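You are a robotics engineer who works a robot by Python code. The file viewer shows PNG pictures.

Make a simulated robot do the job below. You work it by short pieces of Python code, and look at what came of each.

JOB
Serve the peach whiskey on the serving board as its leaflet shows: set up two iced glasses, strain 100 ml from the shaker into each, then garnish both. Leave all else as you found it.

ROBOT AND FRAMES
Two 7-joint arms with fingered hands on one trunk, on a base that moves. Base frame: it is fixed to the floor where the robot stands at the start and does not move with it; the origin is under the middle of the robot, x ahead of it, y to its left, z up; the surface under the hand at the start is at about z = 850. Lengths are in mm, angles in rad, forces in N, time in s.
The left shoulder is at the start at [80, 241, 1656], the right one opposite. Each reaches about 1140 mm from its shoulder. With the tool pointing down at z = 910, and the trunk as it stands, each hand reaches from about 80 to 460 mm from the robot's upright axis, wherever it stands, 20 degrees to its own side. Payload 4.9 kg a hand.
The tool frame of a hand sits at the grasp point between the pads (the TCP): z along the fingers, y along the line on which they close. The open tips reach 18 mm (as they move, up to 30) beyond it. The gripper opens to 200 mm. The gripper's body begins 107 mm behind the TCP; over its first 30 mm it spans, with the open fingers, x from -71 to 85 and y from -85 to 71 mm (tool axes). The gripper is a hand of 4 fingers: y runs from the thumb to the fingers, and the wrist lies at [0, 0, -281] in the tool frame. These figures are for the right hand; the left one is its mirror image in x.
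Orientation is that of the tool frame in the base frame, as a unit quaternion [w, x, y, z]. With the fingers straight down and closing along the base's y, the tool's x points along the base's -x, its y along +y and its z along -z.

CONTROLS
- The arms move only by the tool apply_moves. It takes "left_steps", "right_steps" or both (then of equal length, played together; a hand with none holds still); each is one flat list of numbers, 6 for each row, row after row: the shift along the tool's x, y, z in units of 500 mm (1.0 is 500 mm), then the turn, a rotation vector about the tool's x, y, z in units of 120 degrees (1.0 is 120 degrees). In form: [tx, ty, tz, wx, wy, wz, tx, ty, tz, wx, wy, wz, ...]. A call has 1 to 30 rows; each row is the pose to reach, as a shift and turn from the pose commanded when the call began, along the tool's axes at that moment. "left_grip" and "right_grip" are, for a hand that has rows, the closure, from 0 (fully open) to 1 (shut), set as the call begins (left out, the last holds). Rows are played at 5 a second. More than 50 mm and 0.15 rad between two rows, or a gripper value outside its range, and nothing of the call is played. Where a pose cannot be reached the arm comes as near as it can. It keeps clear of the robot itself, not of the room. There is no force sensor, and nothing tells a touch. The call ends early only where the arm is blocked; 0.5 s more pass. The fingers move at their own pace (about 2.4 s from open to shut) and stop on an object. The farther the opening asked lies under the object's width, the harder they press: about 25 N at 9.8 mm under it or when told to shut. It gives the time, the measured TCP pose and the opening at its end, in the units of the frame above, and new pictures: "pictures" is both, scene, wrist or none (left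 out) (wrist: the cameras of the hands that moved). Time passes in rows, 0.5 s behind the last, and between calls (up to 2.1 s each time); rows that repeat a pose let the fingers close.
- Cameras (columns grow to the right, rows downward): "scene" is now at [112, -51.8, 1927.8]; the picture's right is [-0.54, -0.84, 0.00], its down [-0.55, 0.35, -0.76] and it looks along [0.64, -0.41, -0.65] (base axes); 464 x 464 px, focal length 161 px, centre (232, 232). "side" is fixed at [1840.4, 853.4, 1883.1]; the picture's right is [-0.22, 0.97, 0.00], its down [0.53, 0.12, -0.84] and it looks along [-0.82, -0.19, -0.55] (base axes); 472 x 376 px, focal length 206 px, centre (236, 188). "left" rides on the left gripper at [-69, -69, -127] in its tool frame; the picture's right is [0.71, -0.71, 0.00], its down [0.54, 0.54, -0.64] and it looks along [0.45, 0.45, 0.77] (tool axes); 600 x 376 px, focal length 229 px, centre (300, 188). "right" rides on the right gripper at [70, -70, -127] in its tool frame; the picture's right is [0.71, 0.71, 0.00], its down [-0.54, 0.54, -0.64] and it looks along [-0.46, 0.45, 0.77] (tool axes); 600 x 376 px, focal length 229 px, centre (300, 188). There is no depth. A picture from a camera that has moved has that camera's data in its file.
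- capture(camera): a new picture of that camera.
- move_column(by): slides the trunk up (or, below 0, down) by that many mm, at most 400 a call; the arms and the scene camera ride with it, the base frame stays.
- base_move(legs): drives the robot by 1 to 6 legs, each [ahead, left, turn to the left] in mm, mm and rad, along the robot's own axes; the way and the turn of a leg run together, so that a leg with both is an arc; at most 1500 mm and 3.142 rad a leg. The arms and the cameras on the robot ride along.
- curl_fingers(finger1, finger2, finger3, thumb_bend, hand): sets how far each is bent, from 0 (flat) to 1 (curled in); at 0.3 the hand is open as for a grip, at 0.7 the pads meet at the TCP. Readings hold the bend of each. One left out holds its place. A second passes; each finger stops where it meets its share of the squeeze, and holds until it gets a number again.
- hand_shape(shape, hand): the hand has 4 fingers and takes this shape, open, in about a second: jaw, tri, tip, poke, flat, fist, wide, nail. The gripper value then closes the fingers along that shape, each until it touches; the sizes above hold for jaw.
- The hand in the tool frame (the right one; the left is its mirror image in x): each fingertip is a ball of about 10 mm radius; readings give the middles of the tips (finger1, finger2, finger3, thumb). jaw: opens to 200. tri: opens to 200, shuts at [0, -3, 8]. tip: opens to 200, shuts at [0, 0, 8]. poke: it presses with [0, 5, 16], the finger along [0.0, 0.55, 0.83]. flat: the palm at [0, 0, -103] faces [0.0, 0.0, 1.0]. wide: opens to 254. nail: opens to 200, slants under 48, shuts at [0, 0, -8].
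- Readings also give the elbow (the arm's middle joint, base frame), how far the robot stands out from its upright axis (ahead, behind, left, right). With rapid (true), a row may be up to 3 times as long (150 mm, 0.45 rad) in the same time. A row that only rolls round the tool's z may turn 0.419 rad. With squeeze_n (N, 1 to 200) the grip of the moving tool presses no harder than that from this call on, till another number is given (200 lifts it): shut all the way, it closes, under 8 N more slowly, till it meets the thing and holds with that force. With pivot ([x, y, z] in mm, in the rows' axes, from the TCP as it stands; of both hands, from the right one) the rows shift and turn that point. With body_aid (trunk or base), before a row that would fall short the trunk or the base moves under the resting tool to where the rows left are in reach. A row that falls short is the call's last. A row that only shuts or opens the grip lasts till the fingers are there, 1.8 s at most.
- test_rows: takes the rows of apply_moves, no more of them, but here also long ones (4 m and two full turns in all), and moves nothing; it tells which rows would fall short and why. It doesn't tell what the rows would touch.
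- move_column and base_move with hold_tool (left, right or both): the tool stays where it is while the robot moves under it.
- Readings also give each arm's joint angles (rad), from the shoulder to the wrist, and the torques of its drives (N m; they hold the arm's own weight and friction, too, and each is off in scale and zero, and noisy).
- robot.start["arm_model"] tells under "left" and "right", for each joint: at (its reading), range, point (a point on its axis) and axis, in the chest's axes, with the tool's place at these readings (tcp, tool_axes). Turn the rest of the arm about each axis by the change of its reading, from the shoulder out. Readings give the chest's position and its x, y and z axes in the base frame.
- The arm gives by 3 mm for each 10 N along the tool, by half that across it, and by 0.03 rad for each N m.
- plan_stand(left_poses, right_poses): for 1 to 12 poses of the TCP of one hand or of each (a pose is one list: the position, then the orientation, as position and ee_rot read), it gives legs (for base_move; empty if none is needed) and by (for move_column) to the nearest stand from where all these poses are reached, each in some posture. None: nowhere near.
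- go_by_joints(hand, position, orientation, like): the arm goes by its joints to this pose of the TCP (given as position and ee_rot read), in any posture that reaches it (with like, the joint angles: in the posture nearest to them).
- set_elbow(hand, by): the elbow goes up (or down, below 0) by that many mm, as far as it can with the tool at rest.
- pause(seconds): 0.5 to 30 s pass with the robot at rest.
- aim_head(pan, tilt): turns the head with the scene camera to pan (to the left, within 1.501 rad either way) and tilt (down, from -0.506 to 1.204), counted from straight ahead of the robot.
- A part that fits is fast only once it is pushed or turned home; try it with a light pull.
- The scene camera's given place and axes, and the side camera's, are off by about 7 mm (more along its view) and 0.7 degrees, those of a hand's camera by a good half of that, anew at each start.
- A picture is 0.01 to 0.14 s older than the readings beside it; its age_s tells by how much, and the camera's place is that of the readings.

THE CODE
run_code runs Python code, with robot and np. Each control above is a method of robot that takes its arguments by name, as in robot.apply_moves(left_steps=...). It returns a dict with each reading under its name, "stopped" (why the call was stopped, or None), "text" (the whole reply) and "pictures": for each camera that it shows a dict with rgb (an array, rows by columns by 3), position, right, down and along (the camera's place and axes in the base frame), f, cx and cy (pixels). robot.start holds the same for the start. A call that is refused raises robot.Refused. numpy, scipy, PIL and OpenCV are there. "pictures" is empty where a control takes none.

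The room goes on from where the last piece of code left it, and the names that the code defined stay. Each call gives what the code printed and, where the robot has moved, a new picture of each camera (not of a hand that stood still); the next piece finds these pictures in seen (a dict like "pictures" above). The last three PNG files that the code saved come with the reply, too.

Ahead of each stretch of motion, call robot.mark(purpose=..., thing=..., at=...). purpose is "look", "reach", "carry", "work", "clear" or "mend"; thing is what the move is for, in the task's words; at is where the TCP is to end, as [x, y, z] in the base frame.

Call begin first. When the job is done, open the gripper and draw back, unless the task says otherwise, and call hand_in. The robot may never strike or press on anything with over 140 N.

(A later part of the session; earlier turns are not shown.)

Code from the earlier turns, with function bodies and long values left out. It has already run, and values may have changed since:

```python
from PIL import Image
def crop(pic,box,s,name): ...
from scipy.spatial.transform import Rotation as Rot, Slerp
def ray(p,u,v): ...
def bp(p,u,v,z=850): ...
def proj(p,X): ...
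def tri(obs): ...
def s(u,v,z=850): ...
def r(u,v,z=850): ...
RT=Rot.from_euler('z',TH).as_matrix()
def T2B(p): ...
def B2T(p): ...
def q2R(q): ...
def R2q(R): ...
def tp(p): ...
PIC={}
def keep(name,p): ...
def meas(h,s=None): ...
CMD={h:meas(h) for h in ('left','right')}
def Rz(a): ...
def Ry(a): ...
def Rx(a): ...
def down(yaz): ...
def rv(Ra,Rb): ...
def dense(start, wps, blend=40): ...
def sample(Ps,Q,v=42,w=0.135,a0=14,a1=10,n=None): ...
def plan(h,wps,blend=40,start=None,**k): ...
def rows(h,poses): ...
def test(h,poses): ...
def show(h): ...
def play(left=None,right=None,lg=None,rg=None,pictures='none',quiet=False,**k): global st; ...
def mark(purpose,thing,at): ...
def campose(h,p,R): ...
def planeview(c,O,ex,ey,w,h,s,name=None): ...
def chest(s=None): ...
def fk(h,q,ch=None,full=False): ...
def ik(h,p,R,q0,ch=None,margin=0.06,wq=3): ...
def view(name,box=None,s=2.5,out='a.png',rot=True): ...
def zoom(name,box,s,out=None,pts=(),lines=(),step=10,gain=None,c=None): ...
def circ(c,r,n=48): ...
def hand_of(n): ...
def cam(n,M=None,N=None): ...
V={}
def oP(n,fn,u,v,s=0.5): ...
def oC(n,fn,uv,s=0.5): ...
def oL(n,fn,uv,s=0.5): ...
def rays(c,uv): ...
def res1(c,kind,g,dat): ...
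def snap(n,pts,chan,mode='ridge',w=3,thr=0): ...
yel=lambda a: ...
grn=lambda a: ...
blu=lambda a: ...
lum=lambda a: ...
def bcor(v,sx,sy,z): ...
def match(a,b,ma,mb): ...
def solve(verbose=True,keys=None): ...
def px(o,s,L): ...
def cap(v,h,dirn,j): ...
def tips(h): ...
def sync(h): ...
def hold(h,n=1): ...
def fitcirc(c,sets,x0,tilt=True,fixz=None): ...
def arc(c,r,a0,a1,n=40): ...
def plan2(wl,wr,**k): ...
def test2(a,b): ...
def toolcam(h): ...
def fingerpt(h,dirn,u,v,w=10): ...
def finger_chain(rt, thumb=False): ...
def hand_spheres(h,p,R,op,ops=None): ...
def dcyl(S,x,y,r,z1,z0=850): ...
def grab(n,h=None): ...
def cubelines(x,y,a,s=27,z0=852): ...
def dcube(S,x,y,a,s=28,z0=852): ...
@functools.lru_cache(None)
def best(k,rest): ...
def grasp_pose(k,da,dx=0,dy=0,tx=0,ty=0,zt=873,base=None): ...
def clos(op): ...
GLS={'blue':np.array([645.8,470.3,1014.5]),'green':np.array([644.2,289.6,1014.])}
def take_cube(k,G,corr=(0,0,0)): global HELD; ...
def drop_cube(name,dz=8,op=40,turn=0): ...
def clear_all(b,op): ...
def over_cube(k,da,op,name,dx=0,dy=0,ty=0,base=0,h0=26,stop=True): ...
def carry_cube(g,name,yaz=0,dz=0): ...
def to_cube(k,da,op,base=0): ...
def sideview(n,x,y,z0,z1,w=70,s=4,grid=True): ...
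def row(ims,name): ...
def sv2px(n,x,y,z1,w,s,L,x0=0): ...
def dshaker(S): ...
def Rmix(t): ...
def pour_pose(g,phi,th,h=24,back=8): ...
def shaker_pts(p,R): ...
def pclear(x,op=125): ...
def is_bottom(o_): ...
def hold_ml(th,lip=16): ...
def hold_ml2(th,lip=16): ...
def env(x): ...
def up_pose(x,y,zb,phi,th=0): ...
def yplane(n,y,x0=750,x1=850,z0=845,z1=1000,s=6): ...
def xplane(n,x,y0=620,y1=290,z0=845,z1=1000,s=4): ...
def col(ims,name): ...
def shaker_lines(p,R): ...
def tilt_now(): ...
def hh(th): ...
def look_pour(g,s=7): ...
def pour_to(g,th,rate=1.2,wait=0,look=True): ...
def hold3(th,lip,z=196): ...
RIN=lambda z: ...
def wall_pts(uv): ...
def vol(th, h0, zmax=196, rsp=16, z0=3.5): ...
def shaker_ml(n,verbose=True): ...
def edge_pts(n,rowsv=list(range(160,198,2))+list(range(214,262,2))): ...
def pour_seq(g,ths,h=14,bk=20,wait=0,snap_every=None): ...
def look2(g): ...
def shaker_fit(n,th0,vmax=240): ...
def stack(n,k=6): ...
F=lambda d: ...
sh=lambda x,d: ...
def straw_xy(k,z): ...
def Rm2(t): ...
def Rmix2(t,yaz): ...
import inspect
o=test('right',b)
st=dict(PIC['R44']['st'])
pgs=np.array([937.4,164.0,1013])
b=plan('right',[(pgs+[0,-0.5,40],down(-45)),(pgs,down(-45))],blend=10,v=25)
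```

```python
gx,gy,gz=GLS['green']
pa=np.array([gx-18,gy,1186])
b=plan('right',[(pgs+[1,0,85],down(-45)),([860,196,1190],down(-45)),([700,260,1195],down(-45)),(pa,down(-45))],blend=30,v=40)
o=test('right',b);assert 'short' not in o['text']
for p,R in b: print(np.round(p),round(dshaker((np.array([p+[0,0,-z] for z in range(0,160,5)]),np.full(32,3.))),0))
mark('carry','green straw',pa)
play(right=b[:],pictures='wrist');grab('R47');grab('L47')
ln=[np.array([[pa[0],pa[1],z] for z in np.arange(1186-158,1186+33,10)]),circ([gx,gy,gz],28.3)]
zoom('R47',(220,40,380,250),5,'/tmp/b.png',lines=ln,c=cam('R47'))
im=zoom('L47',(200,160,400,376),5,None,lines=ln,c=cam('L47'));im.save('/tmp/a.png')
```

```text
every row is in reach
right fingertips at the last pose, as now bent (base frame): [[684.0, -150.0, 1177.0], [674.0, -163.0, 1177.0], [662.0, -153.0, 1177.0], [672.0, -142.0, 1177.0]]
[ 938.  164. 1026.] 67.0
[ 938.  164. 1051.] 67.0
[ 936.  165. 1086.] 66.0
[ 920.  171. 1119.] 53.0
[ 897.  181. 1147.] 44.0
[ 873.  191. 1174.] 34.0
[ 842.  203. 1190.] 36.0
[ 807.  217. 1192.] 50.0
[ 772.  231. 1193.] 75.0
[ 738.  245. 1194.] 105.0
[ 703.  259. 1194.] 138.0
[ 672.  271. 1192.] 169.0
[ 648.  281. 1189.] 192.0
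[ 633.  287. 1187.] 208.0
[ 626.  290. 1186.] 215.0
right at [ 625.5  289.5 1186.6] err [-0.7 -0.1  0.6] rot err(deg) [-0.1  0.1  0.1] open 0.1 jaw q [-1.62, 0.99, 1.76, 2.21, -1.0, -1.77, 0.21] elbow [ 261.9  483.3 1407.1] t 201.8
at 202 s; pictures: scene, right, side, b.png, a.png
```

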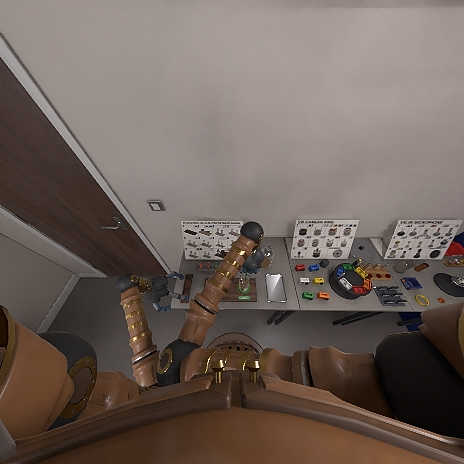

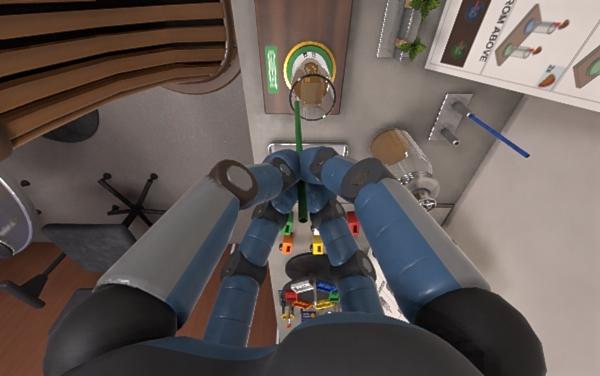

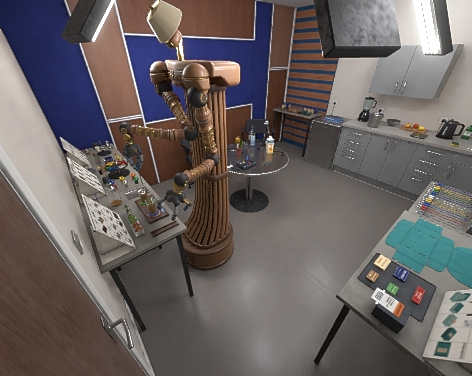

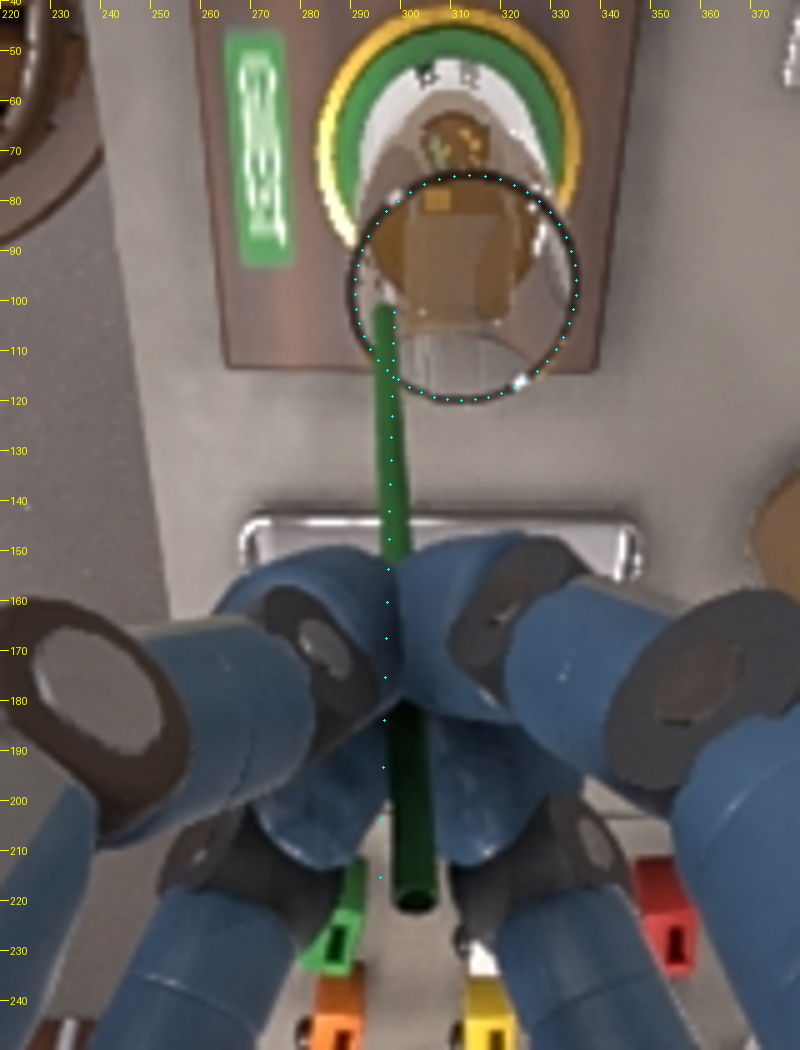

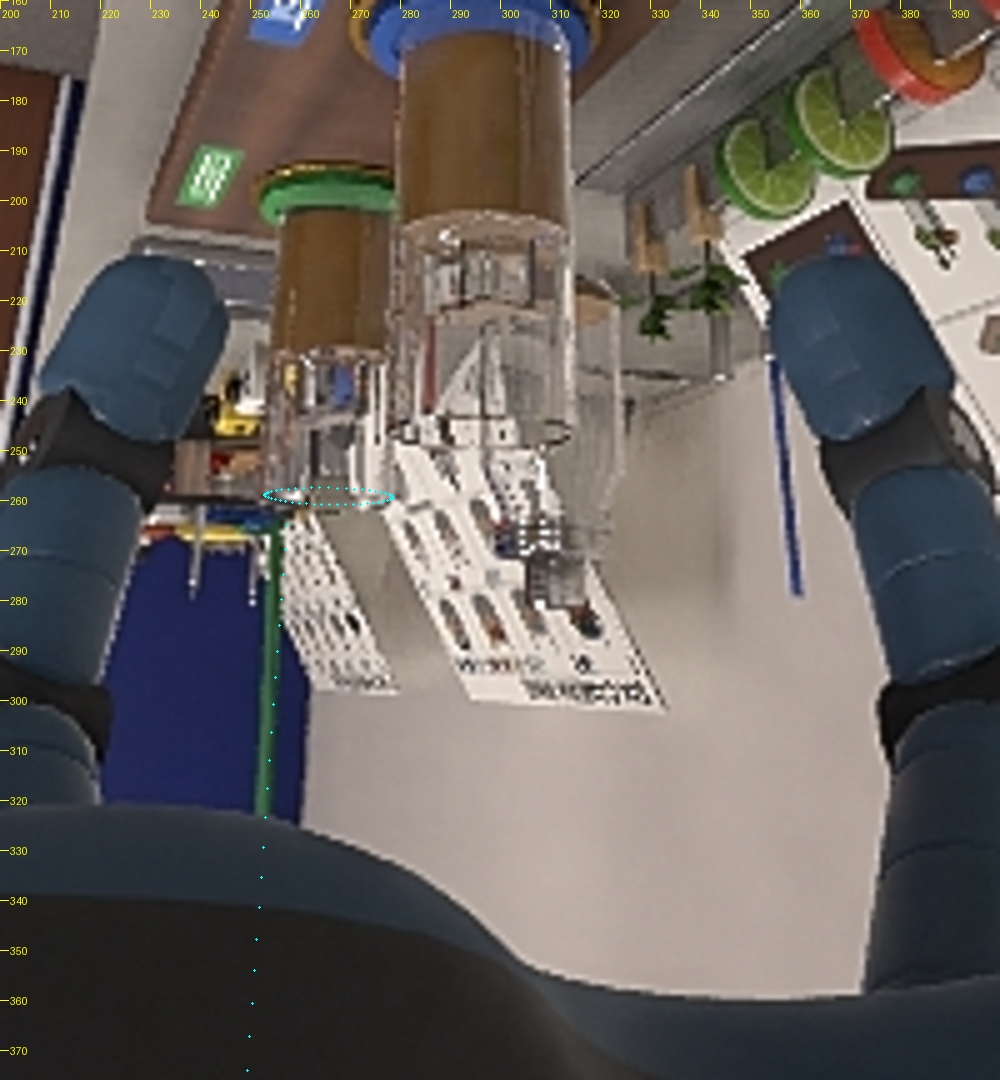

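```python
def straw_in_tool(n,ub,ut,below=150,above=40.5):
    c=cam(n);p,R=meas_of(n)
    zb=p[2]-8-below;zt=p[2]-8+above
    B=bp(c,*ub,zb);T=bp(c,*ut,zt)
    return R.T@(B-p),R.T@(T-p),B,T
def meas_of(n):
    s=PIC[n]['st'];h=hand_of(n);return B2T(s[h+'_position']),RT.T@q2R(s[h+'_ee_rot'])
sb,stp,B,T=straw_in_tool('R47',(296.8,102.2),(303,219.3))
print(sb,stp,B,T)
def align(a,b):
    a=a/np.linalg.norm(a);b=np.array(b,float)/np.linalg.norm(b);w=np.cross(a,b);return Rot.from_rotvec(w/np.linalg.norm(w)*np.arcsin(np.linalg.norm(w))).as_matrix()
R0=CMD['right'][1]
Rg=align(R0@(stp-sb),[0,0,1])@R0
print(np.degrees(Rot.from_matrix(Rg@R0.T).as_rotvec()))
def tipose(tip,R): return (np.array(tip,float)-R@sb,R)
b=plan('right',[tipose([gx-21.5,gy,1005],Rg),tipose([gx-22.5,gy,975],Rg),tipose([gx-22.7,gy,905],Rg)],blend=10,v=18,a0=8,a1=6)
o=test('right',b)
for p,R in b: print(np.round(p+R@sb,1))
zoom('R47',(280,60,345,130),14,'/tmp/b.png',lines=[circ([gx,gy,gz],28.3),circ([gx,gy,952],27)]+[np.array([[gx+s*15,gy+t,972] for t in range(-15,16,3)]) for s in (-1,1)],c=cam('R47'))
```

```text
[ -0.5  -2.  158. ] [  2.    4.8 -32.5] [ 623.5  290.3 1028.6] [ 630.4  287.5 1219.1]
[-0.9 -2.   0. ]
every row is in reach
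right fingertips at the last pose, as now bent (base frame): [[677.0, -145.0, 1054.0], [669.0, -157.0, 1055.0], [656.0, -148.0, 1055.0], [666.0, -137.0, 1054.0]]
[ 623.9  290.3 1020.6]
[ 622.9  289.7 1006.2]
[622.2 289.6 988.8]
[621.7 289.6 971.4]
[621.6 289.6 953.9]
[621.6 289.6 936.4]
[621.5 289.6 920.5]
[621.5 289.6 909.9]
[621.5 289.6 905. ]
at 202 s; pictures: scene, side, b.png
```

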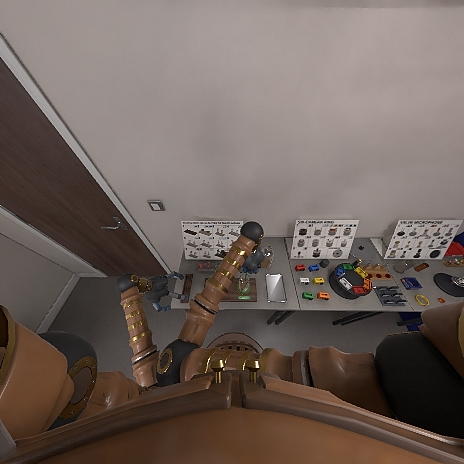

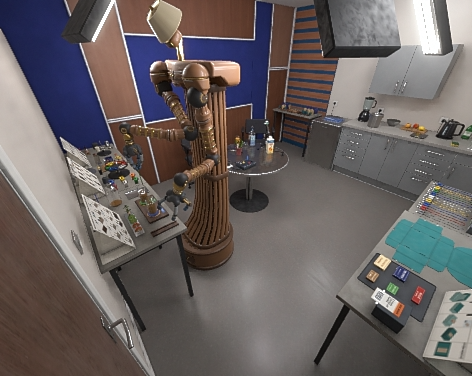

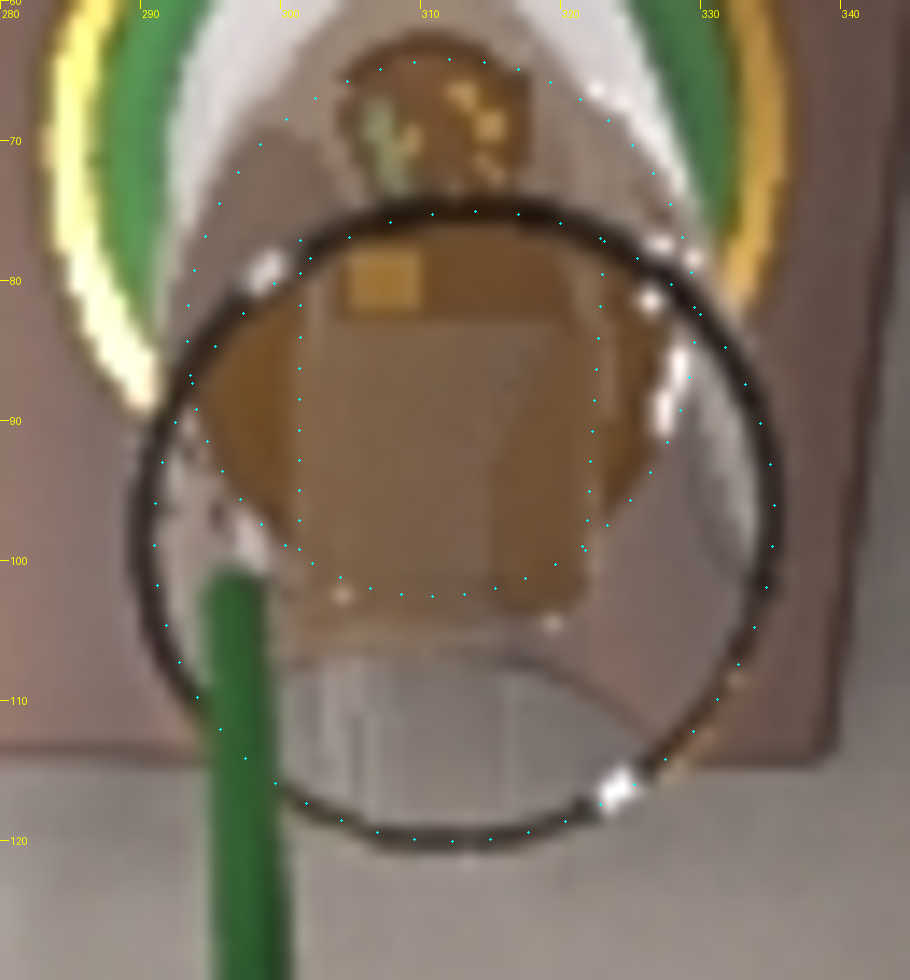

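```python
mark('carry','green straw',tipose([gx-22.7,gy,888.5],Rg)[0])
play(right=b,pictures='wrist');grab('R48');grab('L48')
p,R=meas('right');ln=[np.array([p+R@(sb+(stp-sb)*t) for t in np.linspace(0,1,20)]),circ([gx,gy,gz],28.3)]
print(p+R@sb,st['right_fingertips'],st['right_joint torques'])
zoom('R48',(240,50,380,250),5,'/tmp/b.png',lines=ln,c=cam('R48'))
zoom('L48',(220,180,330,330),7,None,lines=ln,c=cam('L48')).rotate(180).save('/tmp/a.png')
```

```text
right at [ 617.8  291.3 1064.1] err [-0.   0.3  1.1] rot err(deg) [-0.1  0.3 -0. ] open 0.1 jaw q [-1.7, 0.96, 2.0, 2.06, -0.83, -1.51, 0.28] elbow [ 228.7  469.2 1385.7] t 204.1
[620.6 289.6 906.1] [[9.2, 1.0, 9.0], [0.2, 12.5, 9.4], [-10.4, 1.4, 7.3], [0.6, -7.6, 9.8]] [-0.4, 17.67, -10.85, 10.5, -0.1, 0.06, -0.04]
at 204 s; pictures: scene, right, side, b.png, a.png
```

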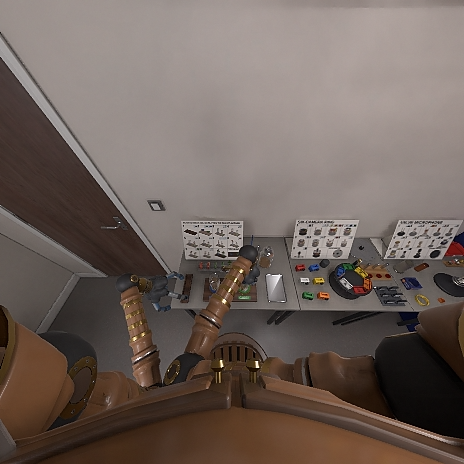

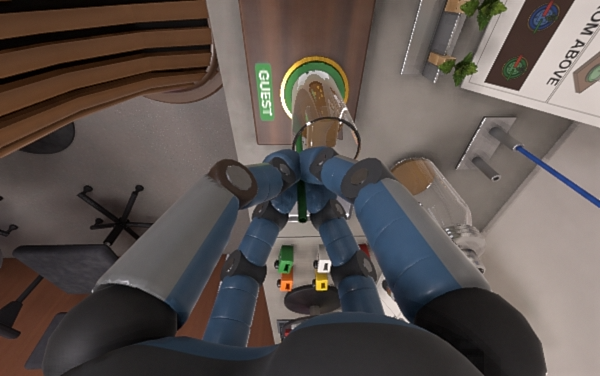

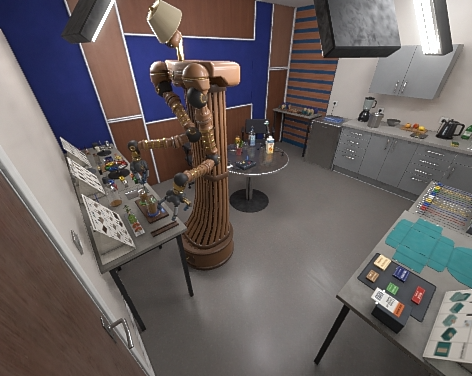

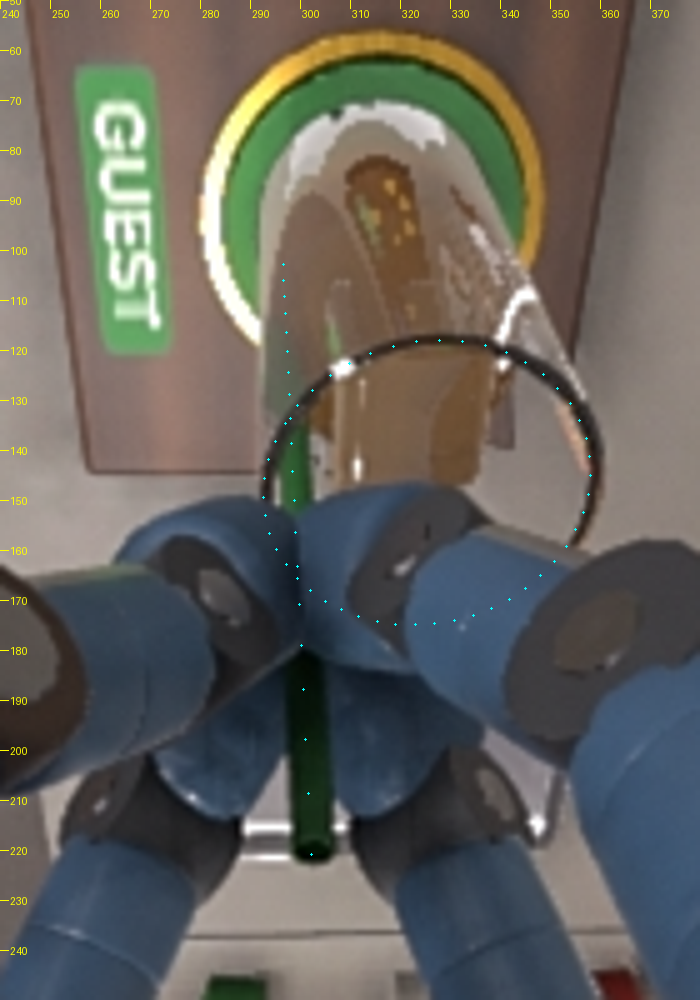

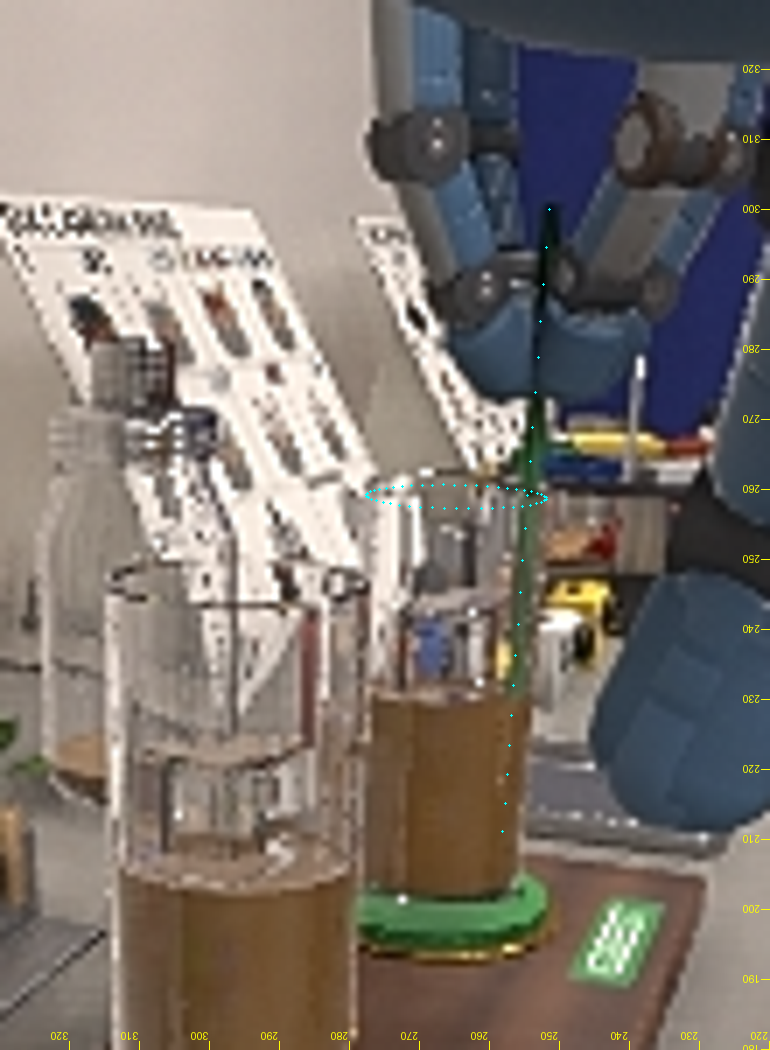

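```python
b=plan('right',[tipose([gx-22.2,gy,886.8],Rg)],v=10,a0=6,a1=4)
play(right=b,pictures='wrist');grab('R49')
p,R=meas('right');ln=[np.array([p+R@(sb+(stp-sb)*t) for t in np.linspace(0,1,20)]),circ([gx,gy,gz],28.3)]
print(p+R@sb,st['right_fingertips'],st['right_joint torques'])
zoom('R49',(240,50,380,250),5,'/tmp/b.png',lines=ln,c=cam('R49'))
# blue straw from the two close pictures
for n,u in (('R45',(299.6,87.2)),('R46',(294.8,120.5))): print(n,bp(cam(n),*u,1045))
print(tri([(cam('R45'),299.6,87.2),(cam('R46'),294.8,120.5)]))
zoom('R47',(430,80,550,170),8,'/tmp/a.png',lines=[np.array([straw_xy('b',z) for z in range(865,1046,20)])],c=cam('R47'))
```

```text
right at [ 618.2  292.  1046.5] err [-0.1  1.   1.7] rot err(deg) [-0.1  0.3 -0. ] open 0.1 jaw q [-1.7, 0.94, 2.02, 2.03, -0.81, -1.48, 0.29] elbow [ 232.6  461.9 1379.1] t 205.1
[621.  290.4 888.5] [[9.2, 1.0, 9.0], [0.2, 12.5, 9.4], [-10.4, 1.4, 7.3], [0.6, -7.6, 9.8]] [-0.53, 16.77, -9.24, 8.54, 0.13, 0.19, 0.07]
R45 [ 937.3  222.7 1045. ]
R46 [ 937.3  224.6 1045. ]
(array([ 937.1,  219.1, 1032.5]), [array([-0.3, -0. ]), array([0.4, 0. ])])
at 205 s; pictures: scene, right, side, b.png, a.png
```

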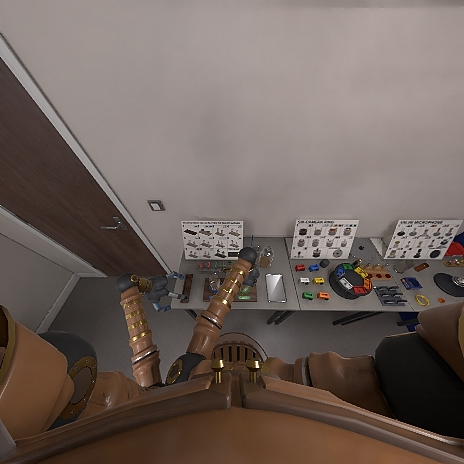

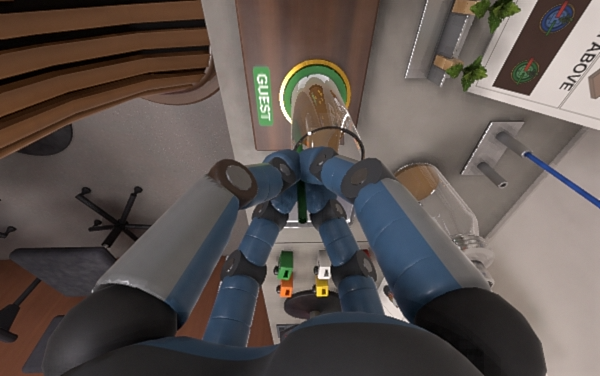

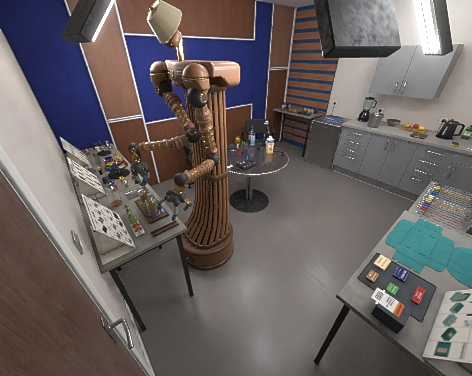

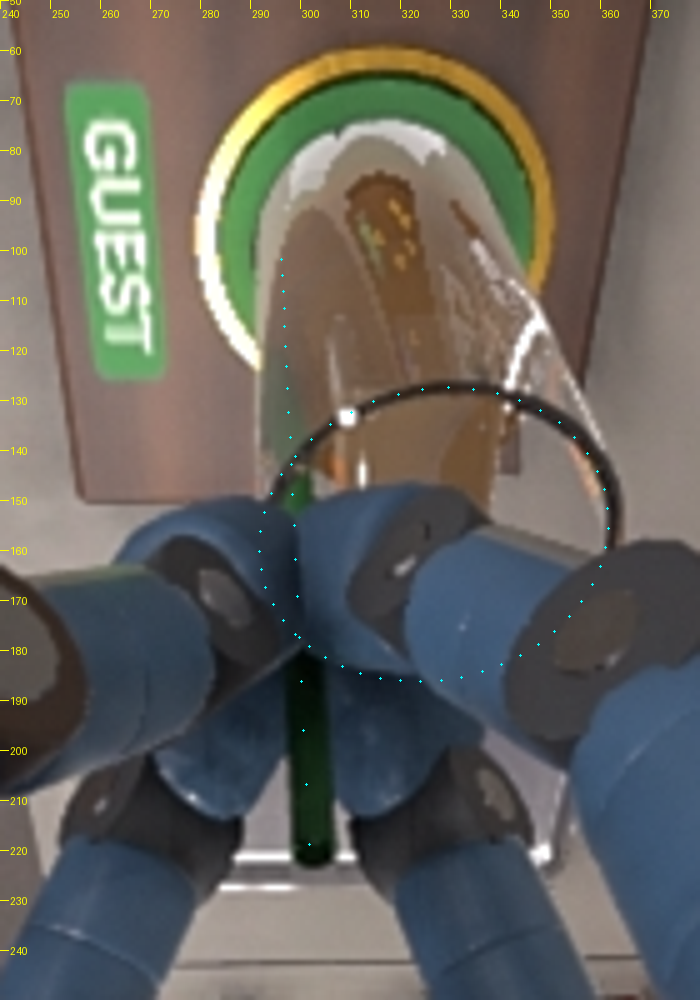

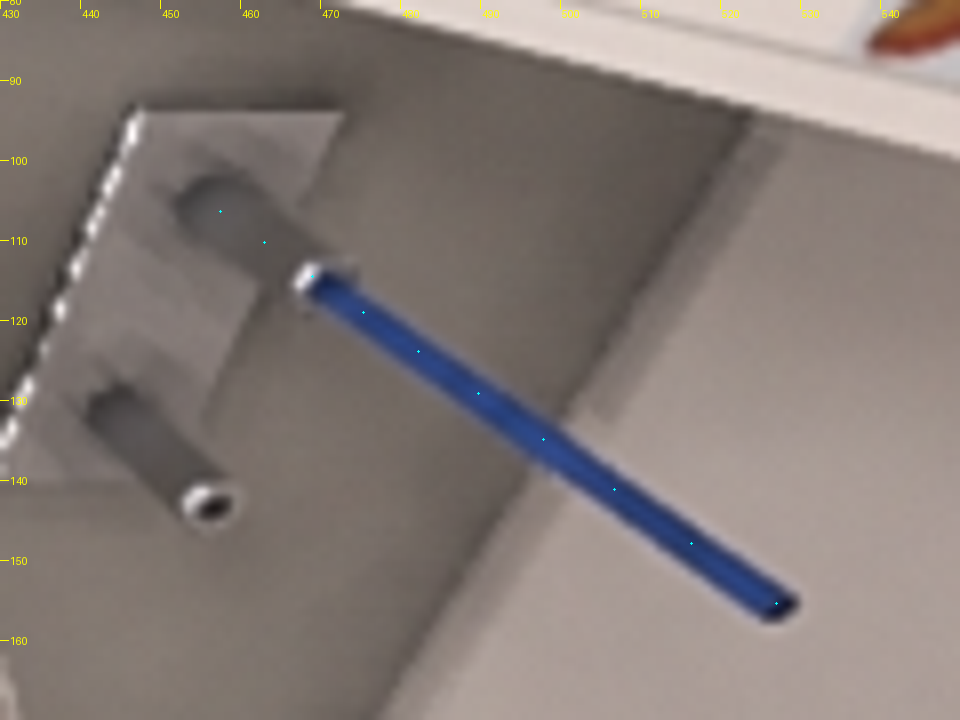

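```python
p0,R0=CMD['right']
pbs=np.array([937.0,224.8,1013])
b=plan('right',[(p0+[3,-1,75],R0),([760,262,1150],down(-25)),(pbs+[-10,2,115],down(0)),(pbs+[0,0,62],down(0))],blend=30,v=40)
o=test('right',b)
bx,by,bz=GLS['blue']
b2=plan('right',[(pbs,down(0)),(pbs+[0,0,85],down(0)),([860,285,1215],down(0)),([700,410,1215],down(0)),([bx-22,by,1186],down(0)),([bx-22,by,1046],down(0))],start=b[-1],blend=30,v=40)
o=test('right',b+b2)
def dleaf(S):
    C,rad=S;a=np.array([858,855.]);e=np.array([1012,1100.])-a;L=np.linalg.norm(e);e/=L
    q=C[:,[0,2]]-a;t=np.clip(q@e,0,L);d=np.linalg.norm(q-t[:,None]*e,axis=1);dy=np.maximum(np.maximum(283-C[:,1],C[:,1]-704),0)
    return (np.hypot(d,dy)-rad).min()
for p,R in b+b2:
    S=hand_spheres('right',p,R,26);print(np.round(p),round(dleaf(S)),round(dcyl(S,621,290,3,1079)),round(dshaker(S)))
```

```text
every row is in reach
right fingertips at the last pose, as now bent (base frame): [[887.0, -384.0, 1066.0], [890.0, -399.0, 1066.0], [874.0, -401.0, 1067.0], [874.0, -387.0, 1066.0]]
every row is in reach
right fingertips at the last pose, as now bent (base frame): [[787.0, 1.0, 1037.0], [790.0, -14.0, 1037.0], [775.0, -16.0, 1038.0], [774.0, -1.0, 1037.0]]
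[ 619.  291. 1058.] 277 8 172
[ 620.  291. 1084.] 290 9 183
[ 632.  288. 1117.] 298 21 189
[ 667.  281. 1130.] 273 39 169
[ 703.  273. 1138.] 245 68 149
[ 740.  266. 1145.] 217 102 137
[ 777.  258. 1147.] 186 131 126
[ 814.  251. 1143.] 153 157 107
[ 851.  243. 1138.] 121 184 98
[ 889.  235. 1133.] 92 216 101
[ 920.  228. 1122.] 67 243 109
[ 932.  226. 1099.] 55 248 104
[ 936.  225. 1083.] 49 247 96
[ 937.  225. 1075.] 44 248 93
[ 937.  225. 1062.] 37 246 86
[ 937.  225. 1036.] 24 237 74
[ 937.  225. 1058.] 35 245 84
[ 933.  228. 1095.] 51 247 103
[ 917.  240. 1128.] 63 240 116
[ 898.  255. 1157.] 87 233 135
[ 879.  270. 1186.] 118 232 159
[ 856.  288. 1210.] 151 229 184
[ 826.  312. 1215.] 176 210 199
[ 796.  335. 1215.] 200 191 215
[ 766.  359. 1215.] 225 177 235
[ 735.  382. 1215.] 250 170 259
[ 705.  406. 1214.] 275 166 285
[ 676.  429. 1206.] 296 160 310
[ 647.  452. 1195.] 315 159 334
[ 626.  469. 1170.] 320 153 344
[ 624.  470. 1132.] 301 134 330
[ 624.  470. 1097.] 282 116 315
[ 624.  470. 1071.] 268 106 306
[ 624.  470. 1054.] 259 102 301
[ 624.  470. 1046.] 255 101 299
at 205 s; pictures: scene, side
```

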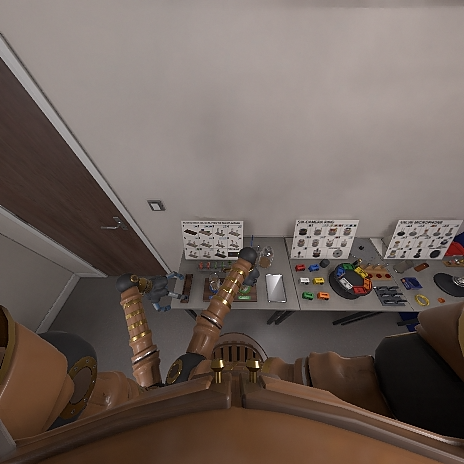

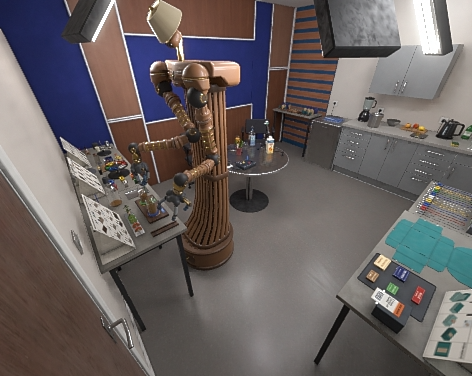

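```python
mark('clear','green straw',p0+[3,-1,75])
play(right=hold('right'),rg=clos(28))
mark('reach','blue straw',pbs)
play(right=b,pictures='wrist');grab('R50');grab('L50')
zoom('R50',(200,20,400,260),4,'/tmp/b.png',lines=[np.array([[pbs[0],pbs[1],z] for z in range(865,1046,10)])],c=cam('R50'))
zoom('L50',(220,180,330,330),7,None,lines=[circ([gx,gy,gz],28.3)],c=cam('L50')).rotate(180).save('/tmp/a.png')
```

```text
right at [ 618.3  292.2 1045. ] err [0.  1.2 0.2] rot err(deg) [-0.1  0.3 -0. ] open 27.9 jaw q [-1.7, 0.94, 2.03, 2.03, -0.81, -1.48, 0.29] elbow [ 232.6  461.9 1379.1] t 206.6
right at [ 937.3  225.5 1074.5] err [ 0.3  0.7 -0.5] rot err(deg) [-0.4  0.2 -0. ] open 27.7 jaw q [-0.75, 0.93, 1.29, 1.18, -0.88, -1.54, -0.34] elbow [ 536.3  329.5 1393.6] t 209.9
at 210 s; pictures: scene, right, side, b.png, a.png
```

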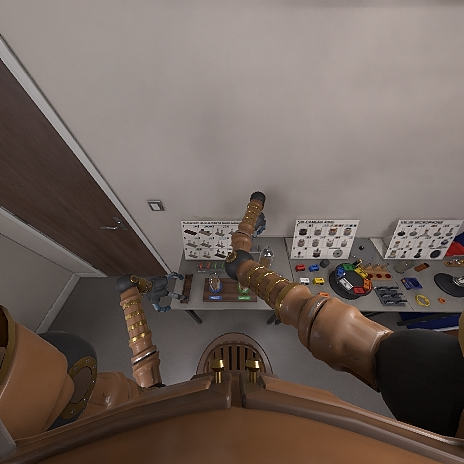

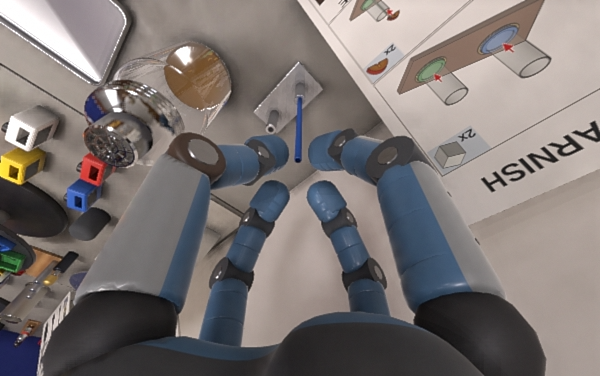

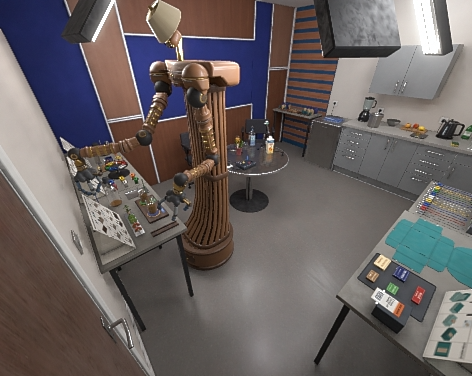

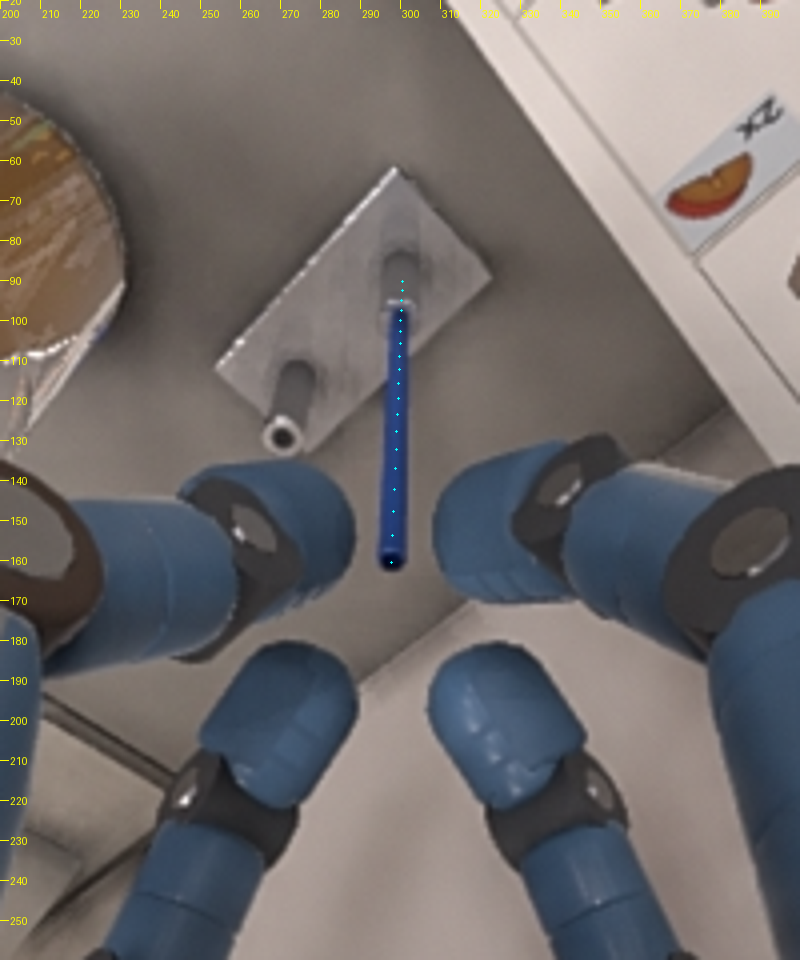

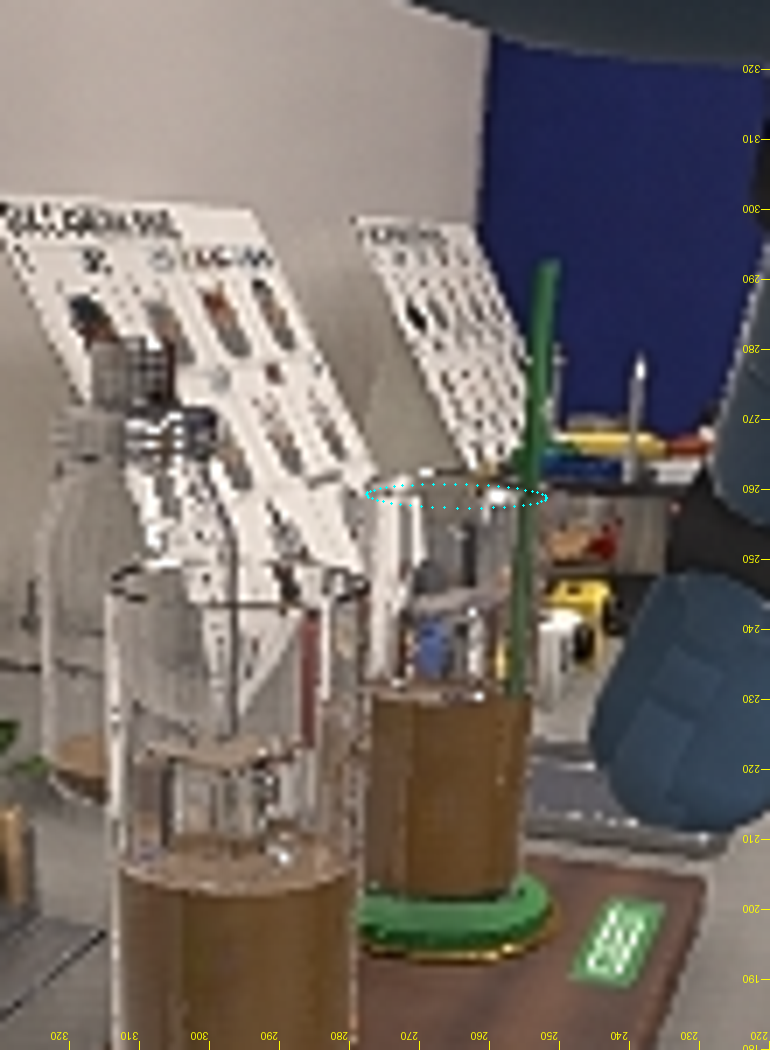

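```python
pbs=np.array([936.6,224.4,1013])
play(right=plan('right',[(pbs,down(0))],v=25))
play(right=hold('right'),rg=1.0,squeeze_n=8,pictures='wrist');grab('R51')
print(tips('right'))
pa=np.array([bx-19,by,1186])
b=plan('right',[(pbs+[0,0,85],down(0)),([860,280,1205],down(0)),([705,410,1205],down(0)),(pa,down(0))],blend=30,v=40)
o=test('right',b);assert 'short' not in o['text']
mark('carry','blue straw',pa)
play(right=b,pictures='wrist');grab('R52');grab('L52')
ln=[np.array([[pa[0],pa[1],z] for z in np.arange(1186-158,1186+33,10)]),circ([bx,by,bz],28.3)]
zoom('R52',(220,40,380,250),5,'/tmp/b.png',lines=ln,c=cam('R52'))
zoom('L52',(240,160,350,340),6,None,lines=ln,c=cam('L52')).rotate(180).save('/tmp/a.png')
```

```text
right at [ 935.   225.9 1013.2] err [-1.6  1.5  0.2] rot err(deg) [-0.4  0.2 -0. ] open 27.7 jaw q [-0.7, 0.88, 1.29, 1.04, -0.85, -1.43, -0.28] elbow [ 536.7  308.1 1379.2] t 211.1
right at [ 935.1  225.7 1013.4] err [-1.5  1.3  0.4] rot err(deg) [-0.3  0.2  0.1] open 0.0 jaw q [-0.7, 0.88, 1.29, 1.05, -0.85, -1.43, -0.28] elbow [ 534.8  309.9 1378.8] t 212.6
right tips tool [[9.1, 0.5, 8.1], [-0.5, 10.3, 8.0], [-11.0, -0.3, 8.2], [-0.2, -8.6, 8.0]] bend [0.7, 0.69, 0.69, 0.7]
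[[ 935.6  234.8 1005.2]
 [ 945.4  225.2 1005.4]
 [ 934.8  214.7 1005.3]
 [ 926.5  225.5 1005.4]]
every row is in reach
right fingertips at the last pose, as now bent (base frame): [[789.0, -1.0, 1178.0], [792.0, -15.0, 1178.0], [776.0, -17.0, 1178.0], [776.0, -3.0, 1178.0]]
right at [ 624.2  471.1 1186.3] err [-2.6  0.8  0.3] rot err(deg) [-0.4 -0.1 -0. ] open 0.0 jaw q [-1.75, 0.87, 1.49, 1.94, -0.93, -1.87, -0.05] elbow [ 218.   455.6 1368.4] t 216.2
at 216 s; pictures: scene, right, side, b.png, a.png
```

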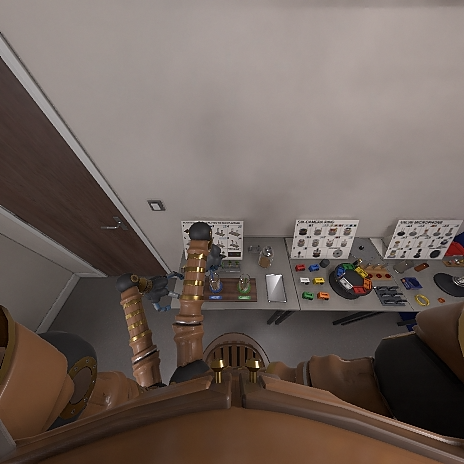

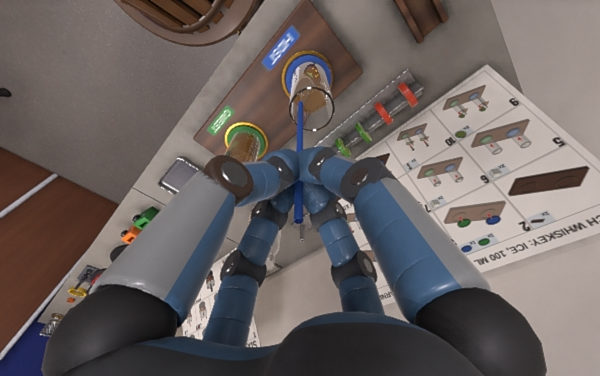

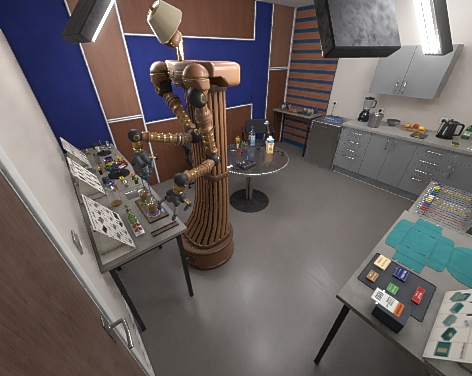

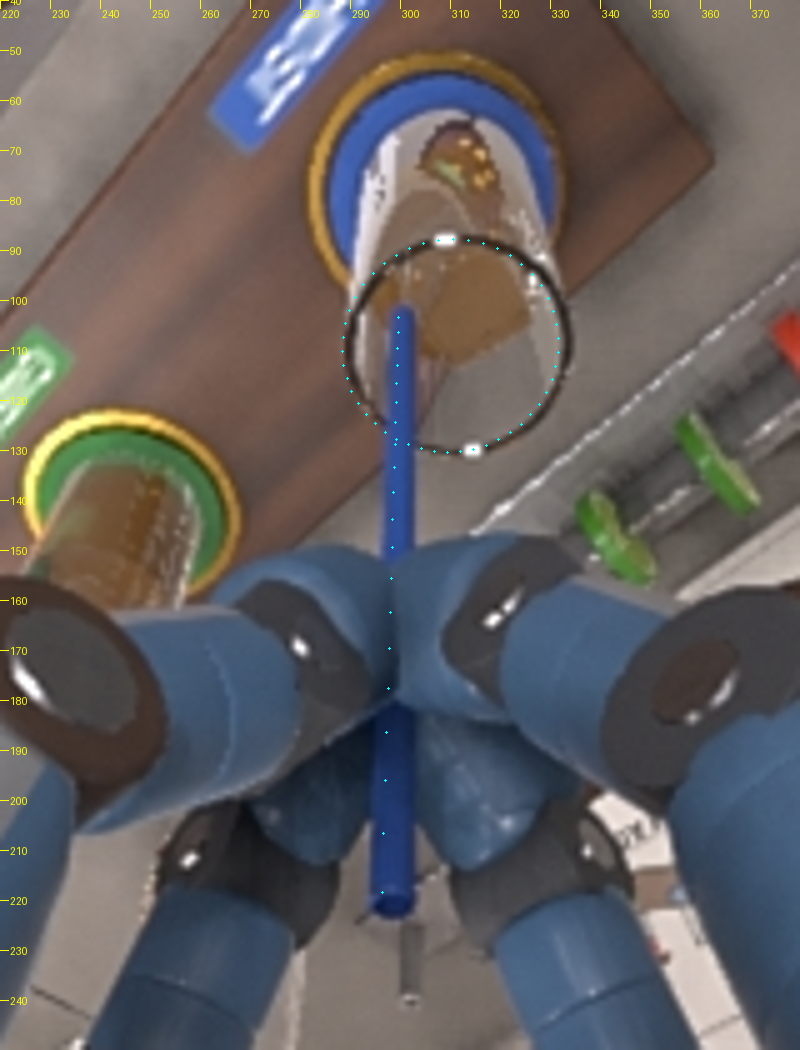

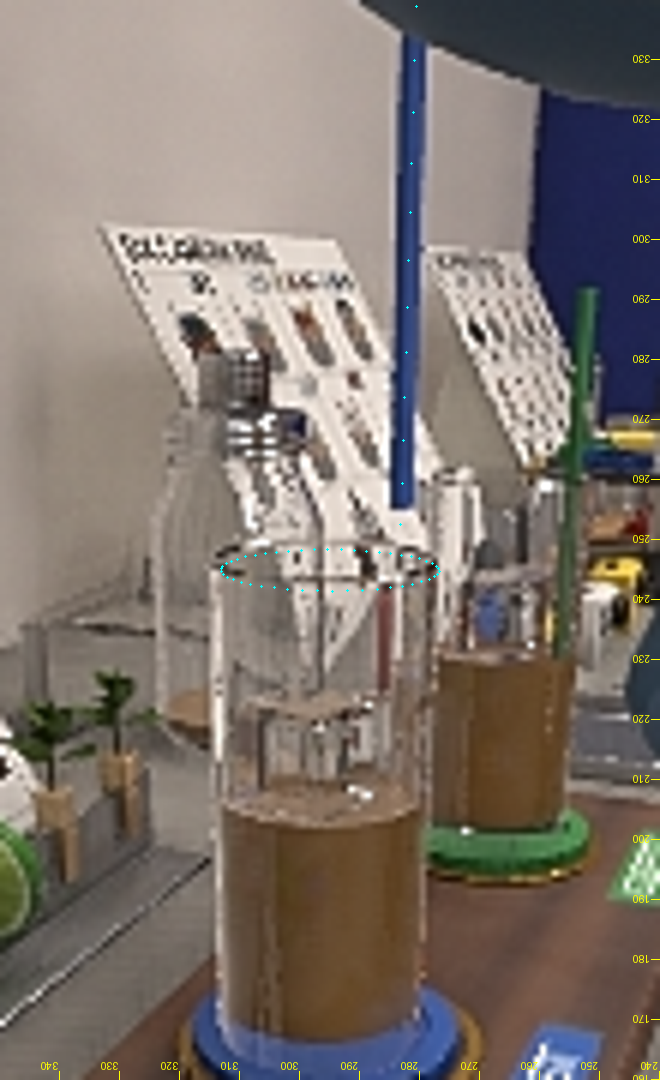

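```python
a=zoom('R52',(280,80,340,140),12,None,lines=ln,c=cam('R52'))
b_=zoom('L52',(270,230,320,270),14,None,lines=ln,c=cam('L52'))
W=Image.new('RGB',(720+700,720));W.paste(a,(0,0));W.paste(b_,(720,0));W.save('/tmp/a.png')
X,e=tri([(cam('R52'),300.4,102.3),(cam('L52'),282.8,255.2)]);print('tip',X,e)
C,e=tri([(cam('R52'),311.3,108.8),(cam('L52'),295.7,246.2)]);print('rim',C,e, proj(cam('R52'),[bx,by,bz]),proj(cam('L52'),[bx,by,bz]))
print(straw_in_tool('R52',(300.4,102.3),(298.5,220.5)))
```

```text
tip [ 625.3  473.1 1032.2] [array([0.1, 0. ]), array([-0.1, -0. ])]
rim [ 645.2  473.6 1017.6] [array([0.3, 0.2]), array([-0.3, -0.1])] [310.1 110.5] [295.  245.2]
(array([  2. ,   1.9, 158. ]), array([ -0.9,   4.2, -32.5]), array([ 626.2,  472. , 1028.3]), array([ 628.4,  470.5, 1218.8]))
at 216 s; pictures: a.png
```

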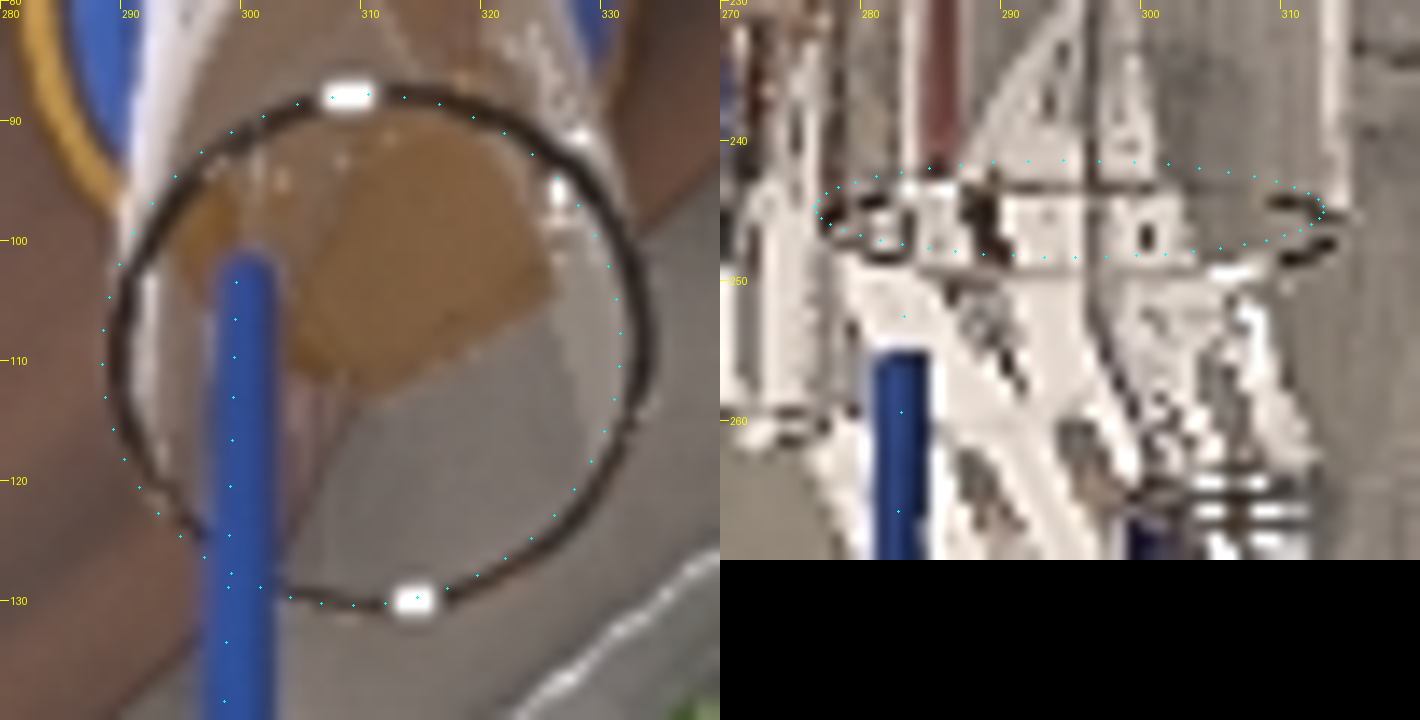

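```python
sb=np.array([2.0,1.9,157]);stp=np.array([-0.9,4.2,-32.5])
p0,R0=CMD['right'];tip0=p0+R0@sb
cen=tip0+np.array([19.9,0.5,0]);print(tip0,cen)
Rg=align(R0@(stp-sb),[0.024,0,1])@R0;print(np.degrees(Rot.from_matrix(Rg@R0.T).as_rotvec()))
cx_,cy_=cen[:2]
b=plan('right',[tipose([cx_-21.3,cy_,1005],Rg),tipose([cx_-23.3,cy_,960],Rg),tipose([cx_-24.5,cy_,925],Rg),tipose([cx_-24.5,cy_,903],Rg)],blend=10,v=16,a0=8,a1=5)
o=test('right',b);assert 'short' not in o['text']
mark('carry','blue straw',tipose([cx_-24,cy_,887],Rg)[0])
play(right=b,pictures='wrist');grab('R53');grab('L53')
p,R=meas('right');ln=[np.array([p+R@(sb+(stp-sb)*t) for t in np.linspace(0,1,20)]),circ([bx,by,bz],28.3)]
print(p+R@sb,st['right_fingertips'],st['right_joint torques'])
zoom('R53',(240,50,380,250),5,'/tmp/b.png',lines=ln,c=cam('R53'))
zoom('L53',(240,140,350,330),6,None,lines=ln,c=cam('L53')).rotate(180).save('/tmp/a.png')
```

```text
[ 628.7  472.3 1029. ] [ 648.6  472.8 1029. ]
[-0.9  0.7  0. ]
every row is in reach
right fingertips at the last pose, as now bent (base frame): [[788.0, 3.0, 1052.0], [791.0, -11.0, 1052.0], [776.0, -13.0, 1051.0], [775.0, 1.0, 1052.0]]
right at [ 623.6  474.3 1065.7] err [-0.5  1.1  5.7] rot err(deg) [ 0.1 -0.  -0. ] open 0.4 jaw q [-1.78, 0.82, 1.66, 1.76, -0.83, -1.64, 0.02] elbow [ 213.3  434.1 1350.3] t 218.7
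[623.7 474.1 908.7] [[8.5, -0.5, 7.5], [-0.6, 11.9, 8.5], [-9.5, -1.9, 7.6], [-0.2, -7.7, 7.5]] [-0.41, 16.14, -5.31, 5.87, 0.06, 0.04, -0.06]
at 219 s; pictures: scene, right, side, b.png, a.png
```

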